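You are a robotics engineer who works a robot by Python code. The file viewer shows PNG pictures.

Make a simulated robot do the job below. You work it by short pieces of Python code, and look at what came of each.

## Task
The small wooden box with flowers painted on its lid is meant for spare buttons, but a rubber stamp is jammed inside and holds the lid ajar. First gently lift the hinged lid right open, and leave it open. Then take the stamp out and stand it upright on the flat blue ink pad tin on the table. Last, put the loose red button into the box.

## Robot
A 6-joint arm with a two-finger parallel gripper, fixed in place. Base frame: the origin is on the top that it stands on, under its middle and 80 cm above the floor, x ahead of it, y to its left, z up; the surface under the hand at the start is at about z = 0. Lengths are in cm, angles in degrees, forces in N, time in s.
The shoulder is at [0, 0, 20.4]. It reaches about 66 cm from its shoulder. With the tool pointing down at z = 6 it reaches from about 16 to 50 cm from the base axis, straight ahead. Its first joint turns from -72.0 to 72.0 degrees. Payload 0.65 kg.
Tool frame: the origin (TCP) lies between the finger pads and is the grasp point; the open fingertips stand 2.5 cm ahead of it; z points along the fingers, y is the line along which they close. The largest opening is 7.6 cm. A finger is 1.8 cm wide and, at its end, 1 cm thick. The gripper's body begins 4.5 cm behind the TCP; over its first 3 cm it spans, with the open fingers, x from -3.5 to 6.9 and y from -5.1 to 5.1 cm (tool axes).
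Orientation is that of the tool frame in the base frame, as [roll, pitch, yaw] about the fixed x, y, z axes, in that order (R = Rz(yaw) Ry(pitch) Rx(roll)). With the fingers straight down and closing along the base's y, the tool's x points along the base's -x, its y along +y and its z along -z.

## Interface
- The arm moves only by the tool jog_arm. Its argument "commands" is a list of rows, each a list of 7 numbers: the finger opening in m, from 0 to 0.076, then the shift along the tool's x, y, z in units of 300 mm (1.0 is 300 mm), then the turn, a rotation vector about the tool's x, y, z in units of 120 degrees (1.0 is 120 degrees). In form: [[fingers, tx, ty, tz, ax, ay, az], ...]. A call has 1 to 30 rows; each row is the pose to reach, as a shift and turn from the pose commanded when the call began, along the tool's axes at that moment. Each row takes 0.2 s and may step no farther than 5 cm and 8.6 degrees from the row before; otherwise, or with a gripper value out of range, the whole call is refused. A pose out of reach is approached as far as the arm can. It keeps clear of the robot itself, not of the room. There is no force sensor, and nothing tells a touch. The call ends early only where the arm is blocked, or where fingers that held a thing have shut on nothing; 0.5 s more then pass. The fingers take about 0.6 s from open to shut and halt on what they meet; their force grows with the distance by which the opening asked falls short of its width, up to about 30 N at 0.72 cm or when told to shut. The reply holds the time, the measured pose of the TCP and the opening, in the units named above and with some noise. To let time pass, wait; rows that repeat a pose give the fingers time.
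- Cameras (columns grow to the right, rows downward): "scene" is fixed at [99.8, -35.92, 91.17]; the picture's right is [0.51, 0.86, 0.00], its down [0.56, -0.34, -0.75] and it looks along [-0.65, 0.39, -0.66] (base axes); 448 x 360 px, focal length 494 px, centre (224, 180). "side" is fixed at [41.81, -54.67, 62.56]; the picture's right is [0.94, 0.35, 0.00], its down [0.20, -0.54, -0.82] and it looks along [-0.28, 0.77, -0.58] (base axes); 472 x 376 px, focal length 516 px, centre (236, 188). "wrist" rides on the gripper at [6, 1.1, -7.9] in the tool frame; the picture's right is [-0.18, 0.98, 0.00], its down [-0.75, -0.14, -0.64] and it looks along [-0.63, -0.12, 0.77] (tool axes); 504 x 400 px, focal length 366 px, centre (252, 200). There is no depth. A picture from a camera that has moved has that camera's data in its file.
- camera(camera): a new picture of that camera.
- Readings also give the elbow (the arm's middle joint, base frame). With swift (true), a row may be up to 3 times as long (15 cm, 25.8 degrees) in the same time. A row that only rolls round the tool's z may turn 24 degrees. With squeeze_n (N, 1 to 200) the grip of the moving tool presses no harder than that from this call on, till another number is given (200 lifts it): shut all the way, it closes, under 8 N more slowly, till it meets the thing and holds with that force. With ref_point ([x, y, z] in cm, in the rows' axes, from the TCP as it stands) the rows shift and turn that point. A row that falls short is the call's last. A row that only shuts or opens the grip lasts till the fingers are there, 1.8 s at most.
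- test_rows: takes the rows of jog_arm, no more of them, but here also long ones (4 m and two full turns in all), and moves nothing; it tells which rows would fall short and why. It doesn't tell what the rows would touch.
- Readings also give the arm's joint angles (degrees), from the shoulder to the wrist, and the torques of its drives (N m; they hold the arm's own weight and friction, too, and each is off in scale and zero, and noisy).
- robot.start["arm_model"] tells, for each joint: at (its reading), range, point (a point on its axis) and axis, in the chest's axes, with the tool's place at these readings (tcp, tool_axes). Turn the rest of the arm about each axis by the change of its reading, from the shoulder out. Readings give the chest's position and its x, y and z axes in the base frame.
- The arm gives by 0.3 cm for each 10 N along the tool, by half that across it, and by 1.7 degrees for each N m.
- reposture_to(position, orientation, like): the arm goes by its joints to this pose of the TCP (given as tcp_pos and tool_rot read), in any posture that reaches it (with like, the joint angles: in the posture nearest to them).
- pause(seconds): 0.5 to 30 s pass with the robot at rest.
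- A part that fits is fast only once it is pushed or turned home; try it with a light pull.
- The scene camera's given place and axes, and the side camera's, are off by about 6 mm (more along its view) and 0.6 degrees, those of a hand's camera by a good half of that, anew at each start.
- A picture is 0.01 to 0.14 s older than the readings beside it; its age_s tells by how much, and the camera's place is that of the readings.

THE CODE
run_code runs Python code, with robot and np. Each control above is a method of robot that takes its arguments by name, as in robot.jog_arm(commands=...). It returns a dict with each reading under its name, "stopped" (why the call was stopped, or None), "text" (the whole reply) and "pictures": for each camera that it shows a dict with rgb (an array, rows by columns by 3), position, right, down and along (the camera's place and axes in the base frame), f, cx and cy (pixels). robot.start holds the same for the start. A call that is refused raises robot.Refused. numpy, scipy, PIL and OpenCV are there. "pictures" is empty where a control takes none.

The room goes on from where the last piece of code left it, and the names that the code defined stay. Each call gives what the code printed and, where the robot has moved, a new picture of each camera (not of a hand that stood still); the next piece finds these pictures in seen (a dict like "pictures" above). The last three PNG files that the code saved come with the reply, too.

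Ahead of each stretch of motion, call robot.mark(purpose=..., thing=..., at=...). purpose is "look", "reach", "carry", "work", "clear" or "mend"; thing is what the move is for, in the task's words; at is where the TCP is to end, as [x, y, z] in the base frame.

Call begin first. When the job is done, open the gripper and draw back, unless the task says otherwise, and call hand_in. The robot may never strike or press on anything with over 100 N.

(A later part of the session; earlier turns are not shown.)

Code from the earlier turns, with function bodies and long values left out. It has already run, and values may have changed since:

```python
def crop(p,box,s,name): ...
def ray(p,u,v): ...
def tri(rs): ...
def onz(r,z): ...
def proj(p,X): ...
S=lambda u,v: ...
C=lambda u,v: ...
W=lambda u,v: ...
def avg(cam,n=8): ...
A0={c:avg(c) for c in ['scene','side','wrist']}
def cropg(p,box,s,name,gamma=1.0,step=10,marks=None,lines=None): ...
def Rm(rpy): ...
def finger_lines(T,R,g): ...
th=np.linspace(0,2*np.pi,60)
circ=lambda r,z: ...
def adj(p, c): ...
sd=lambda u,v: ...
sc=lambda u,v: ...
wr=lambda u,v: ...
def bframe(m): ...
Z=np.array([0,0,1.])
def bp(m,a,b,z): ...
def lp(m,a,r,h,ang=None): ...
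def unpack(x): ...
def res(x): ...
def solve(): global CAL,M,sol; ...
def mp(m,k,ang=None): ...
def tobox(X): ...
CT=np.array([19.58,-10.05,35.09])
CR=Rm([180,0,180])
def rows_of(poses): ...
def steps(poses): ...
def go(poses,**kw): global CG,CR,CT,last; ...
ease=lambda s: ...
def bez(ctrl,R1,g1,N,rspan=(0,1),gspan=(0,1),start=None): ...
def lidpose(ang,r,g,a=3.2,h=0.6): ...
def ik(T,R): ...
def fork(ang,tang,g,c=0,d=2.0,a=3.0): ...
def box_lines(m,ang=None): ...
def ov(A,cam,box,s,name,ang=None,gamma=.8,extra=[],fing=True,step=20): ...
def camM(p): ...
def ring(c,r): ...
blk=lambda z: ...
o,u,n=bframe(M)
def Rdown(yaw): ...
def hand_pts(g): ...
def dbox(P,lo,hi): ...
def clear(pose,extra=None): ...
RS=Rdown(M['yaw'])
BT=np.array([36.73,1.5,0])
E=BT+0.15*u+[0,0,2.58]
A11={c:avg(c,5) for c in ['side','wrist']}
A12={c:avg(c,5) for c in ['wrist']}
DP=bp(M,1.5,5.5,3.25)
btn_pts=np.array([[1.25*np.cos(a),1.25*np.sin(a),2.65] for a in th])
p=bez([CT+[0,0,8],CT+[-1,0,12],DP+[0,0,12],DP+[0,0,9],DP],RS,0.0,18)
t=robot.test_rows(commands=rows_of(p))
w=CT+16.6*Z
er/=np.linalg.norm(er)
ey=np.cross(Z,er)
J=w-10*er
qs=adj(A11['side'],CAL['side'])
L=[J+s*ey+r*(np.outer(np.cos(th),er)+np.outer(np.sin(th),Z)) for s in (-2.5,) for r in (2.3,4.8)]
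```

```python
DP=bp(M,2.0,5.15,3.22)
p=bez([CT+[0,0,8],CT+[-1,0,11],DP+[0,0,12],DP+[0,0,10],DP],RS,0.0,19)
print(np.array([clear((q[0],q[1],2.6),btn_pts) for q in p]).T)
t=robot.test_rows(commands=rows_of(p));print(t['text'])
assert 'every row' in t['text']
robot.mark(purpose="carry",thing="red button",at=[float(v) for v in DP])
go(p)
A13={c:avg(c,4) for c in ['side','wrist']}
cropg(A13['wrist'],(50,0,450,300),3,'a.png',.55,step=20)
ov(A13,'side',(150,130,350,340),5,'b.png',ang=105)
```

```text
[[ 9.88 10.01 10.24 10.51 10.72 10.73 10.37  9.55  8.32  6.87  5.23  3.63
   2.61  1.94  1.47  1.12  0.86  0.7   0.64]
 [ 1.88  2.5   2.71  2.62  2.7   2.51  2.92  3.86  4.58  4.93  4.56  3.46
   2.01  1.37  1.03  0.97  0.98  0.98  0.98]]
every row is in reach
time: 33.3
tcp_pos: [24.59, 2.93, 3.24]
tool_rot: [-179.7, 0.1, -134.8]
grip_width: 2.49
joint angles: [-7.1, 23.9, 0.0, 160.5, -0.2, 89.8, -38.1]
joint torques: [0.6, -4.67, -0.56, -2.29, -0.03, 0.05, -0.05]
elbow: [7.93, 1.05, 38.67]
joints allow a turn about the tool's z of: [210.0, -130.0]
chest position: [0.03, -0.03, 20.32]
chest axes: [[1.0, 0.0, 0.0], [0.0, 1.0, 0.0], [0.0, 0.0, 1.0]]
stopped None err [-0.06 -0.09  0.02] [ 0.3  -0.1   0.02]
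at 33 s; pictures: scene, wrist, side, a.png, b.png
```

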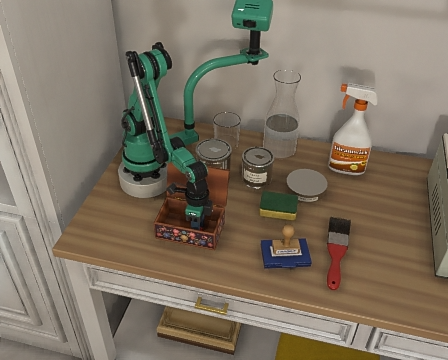

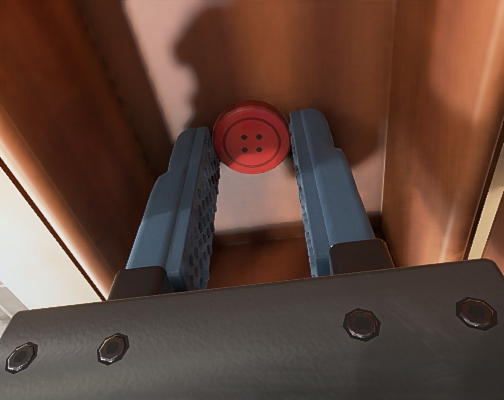

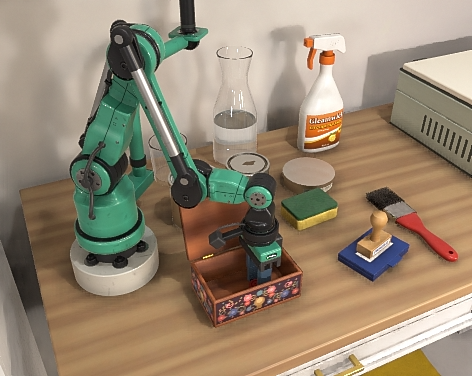

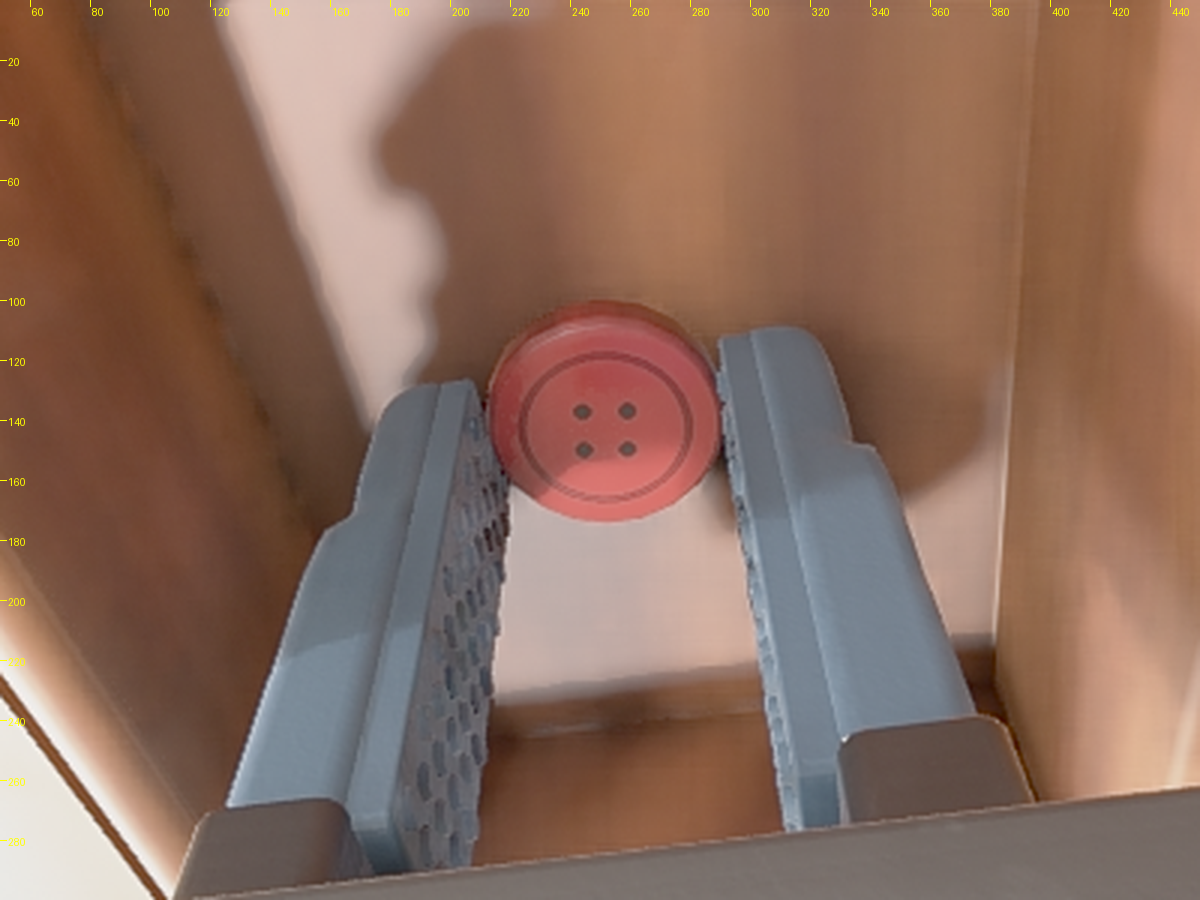

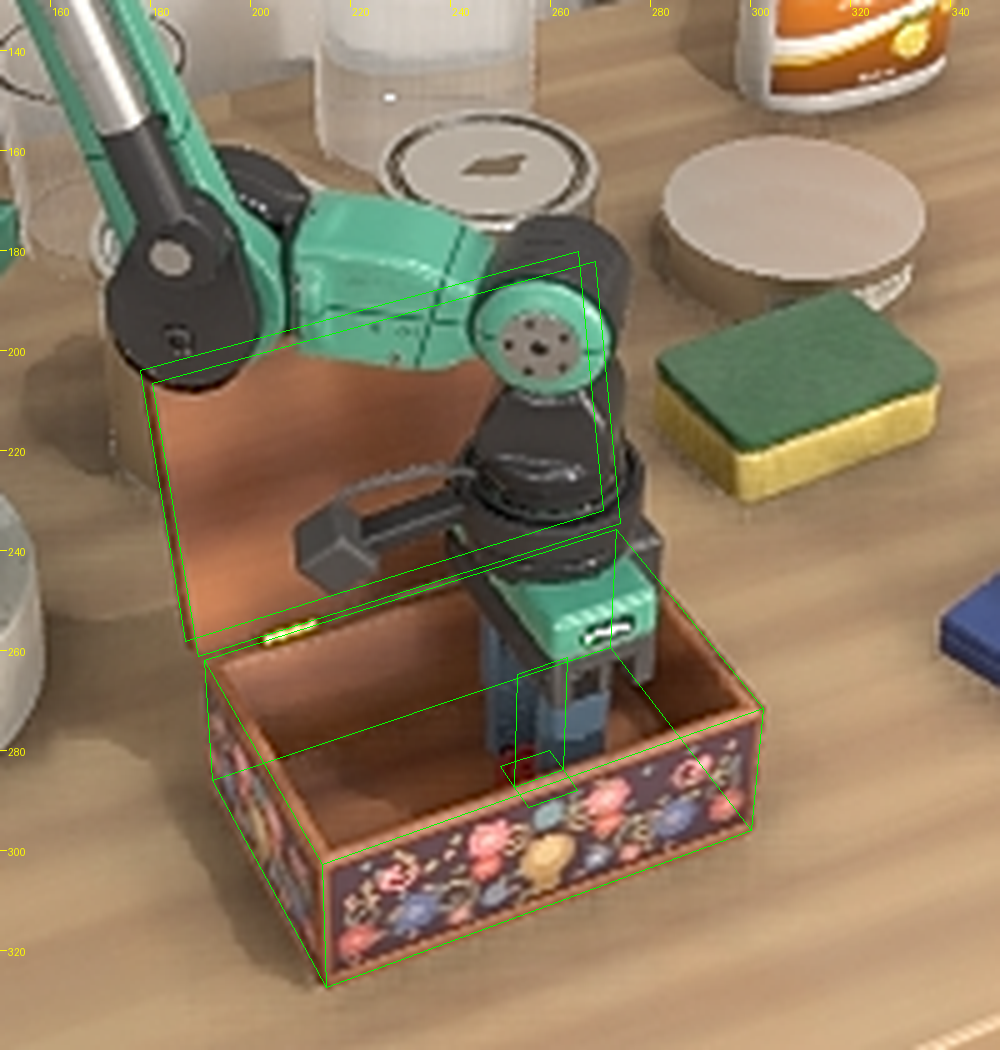

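```python
E=DP+[0,0,20]+1.5*n-1.5*u
robot.mark(purpose="clear",thing="red button",at=[float(v) for v in E])
go([(CT,CR,3.15)])
assert last['grip_width']>2.9
p=bez([CT+[0,0,9],CT+[0,0,14],E],RS,7.6,12,gspan=(0.55,1))
print(np.array([clear(q) for q in p]).T)
go(p)
A14={c:avg(c,5) for c in ['scene','side','wrist']}
ov(A14,'side',(150,150,430,340),4,'a.png',ang=105,fing=False)
cropg(A14['scene'],(140,140,360,300),5,'b.png',.7,step=20)
cropg({'rgb':np.abs(A14['scene']['rgb']-A0['scene']['rgb'])*3},(0,0,448,360),2,'c.png',step=50)
```

```text
time: 33.9
tcp_pos: [24.59, 2.92, 3.24]
tool_rot: [-179.7, 0.1, -134.8]
grip_width: 3.12
joint angles: [-7.1, 23.9, 0.0, 160.5, -0.2, 89.8, -38.2]
joint torques: [0.24, -4.14, -0.62, -2.17, -0.02, 0.04, 0.0]
elbow: [7.93, 1.05, 38.67]
joints allow a turn about the tool's z of: [210.0, -130.0]
chest position: [0.03, -0.03, 20.32]
chest axes: [[1.0, 0.0, 0.0], [0.0, 1.0, 0.0], [0.0, 0.0, 1.0]]
stopped None err [-0.06 -0.1   0.02] [ 0.3  -0.1   0.02]
[[ 0.75  1.03  1.46  2.01  2.66  4.01  4.78  5.3   5.77  6.48  7.07  7.3 ]
 [ 0.7   0.7   0.84  1.31  3.13  5.51  7.95 10.25 12.28 13.88 14.94 15.33]]
time: 36.7
tcp_pos: [24.61, 0.89, 23.18]
tool_rot: [-179.8, 0.1, -134.8]
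grip_width: 7.59
joint angles: [-2.0, -15.7, 0.0, 89.4, -0.1, 89.8, -43.3]
joint torques: [-0.18, -2.77, -0.61, -4.58, -0.08, 0.03, 0.05]
elbow: [-5.64, -0.3, 39.79]
joints allow a turn about the tool's z of: [210.0, -120.0]
chest position: [0.03, -0.03, 20.32]
chest axes: [[1.0, 0.0, 0.0], [0.0, 1.0, 0.0], [0.0, 0.0, 1.0]]
stopped None err [-0.05 -0.01 -0.04] [ 0.2  -0.1   0.02]
at 37 s; pictures: scene, wrist, side, a.png, b.png, c.png
```

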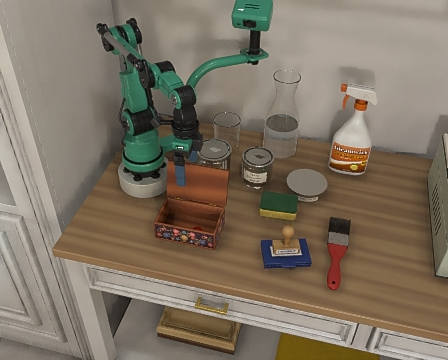

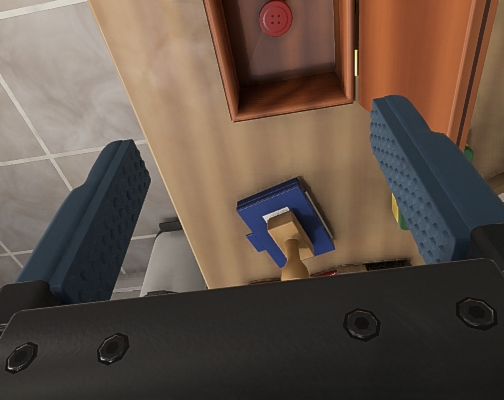

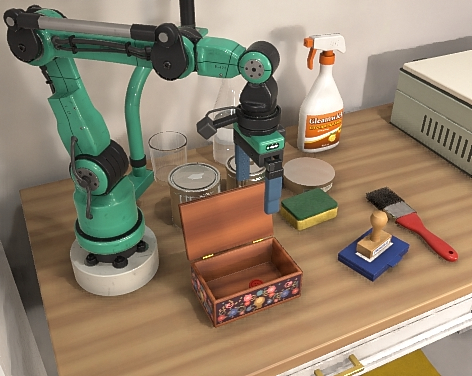

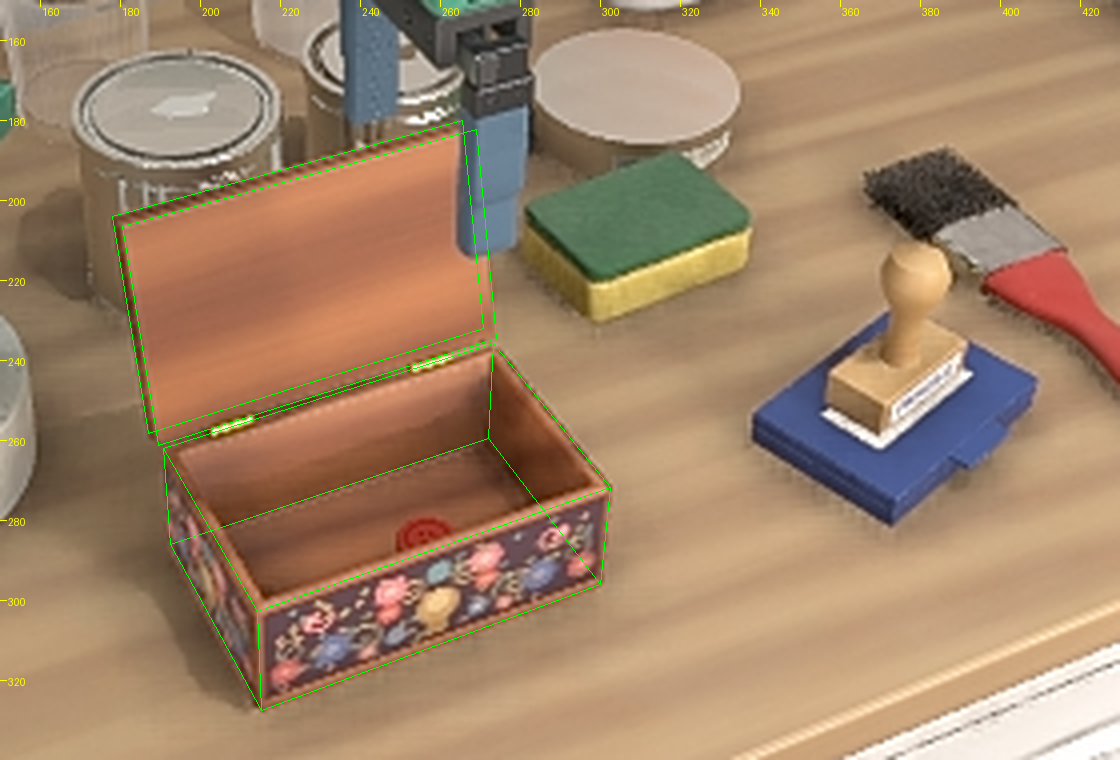

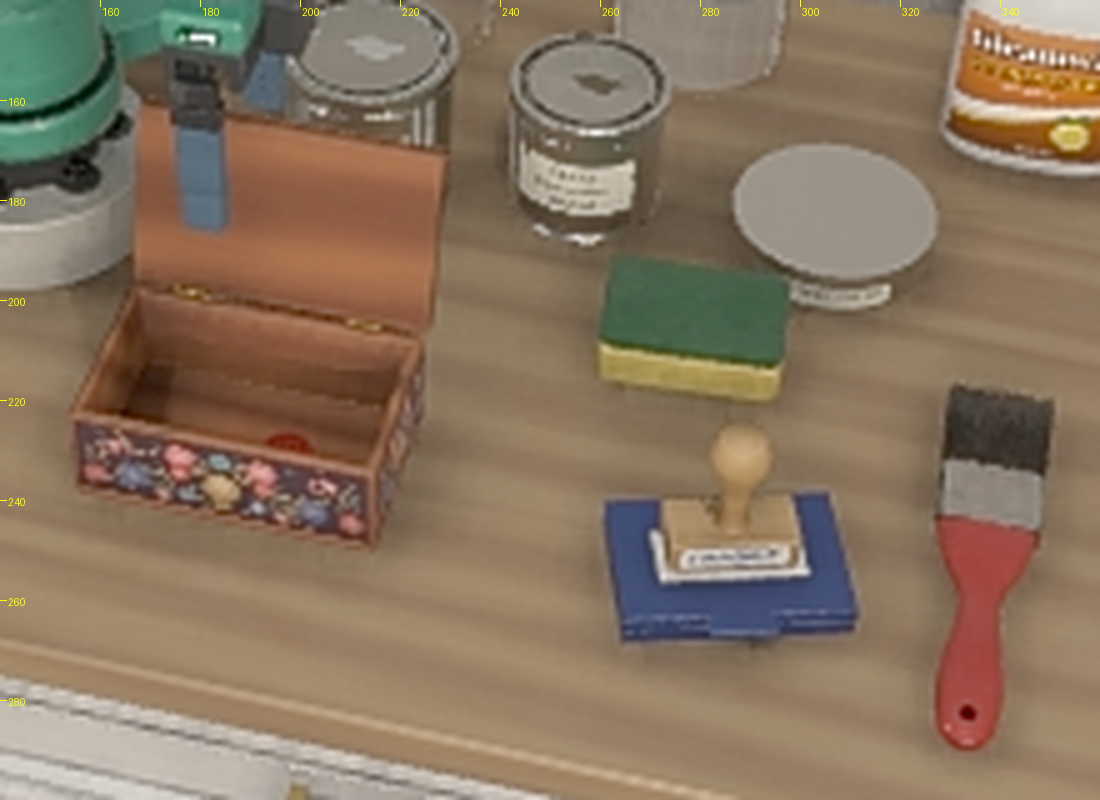

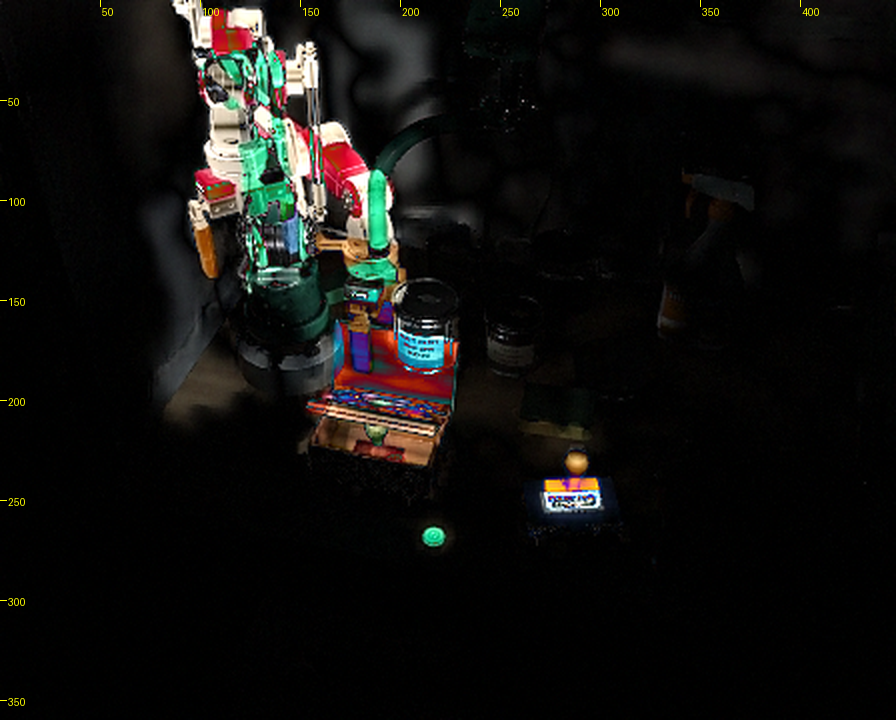

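Request:
hand_in()

```text
Handed in.
```

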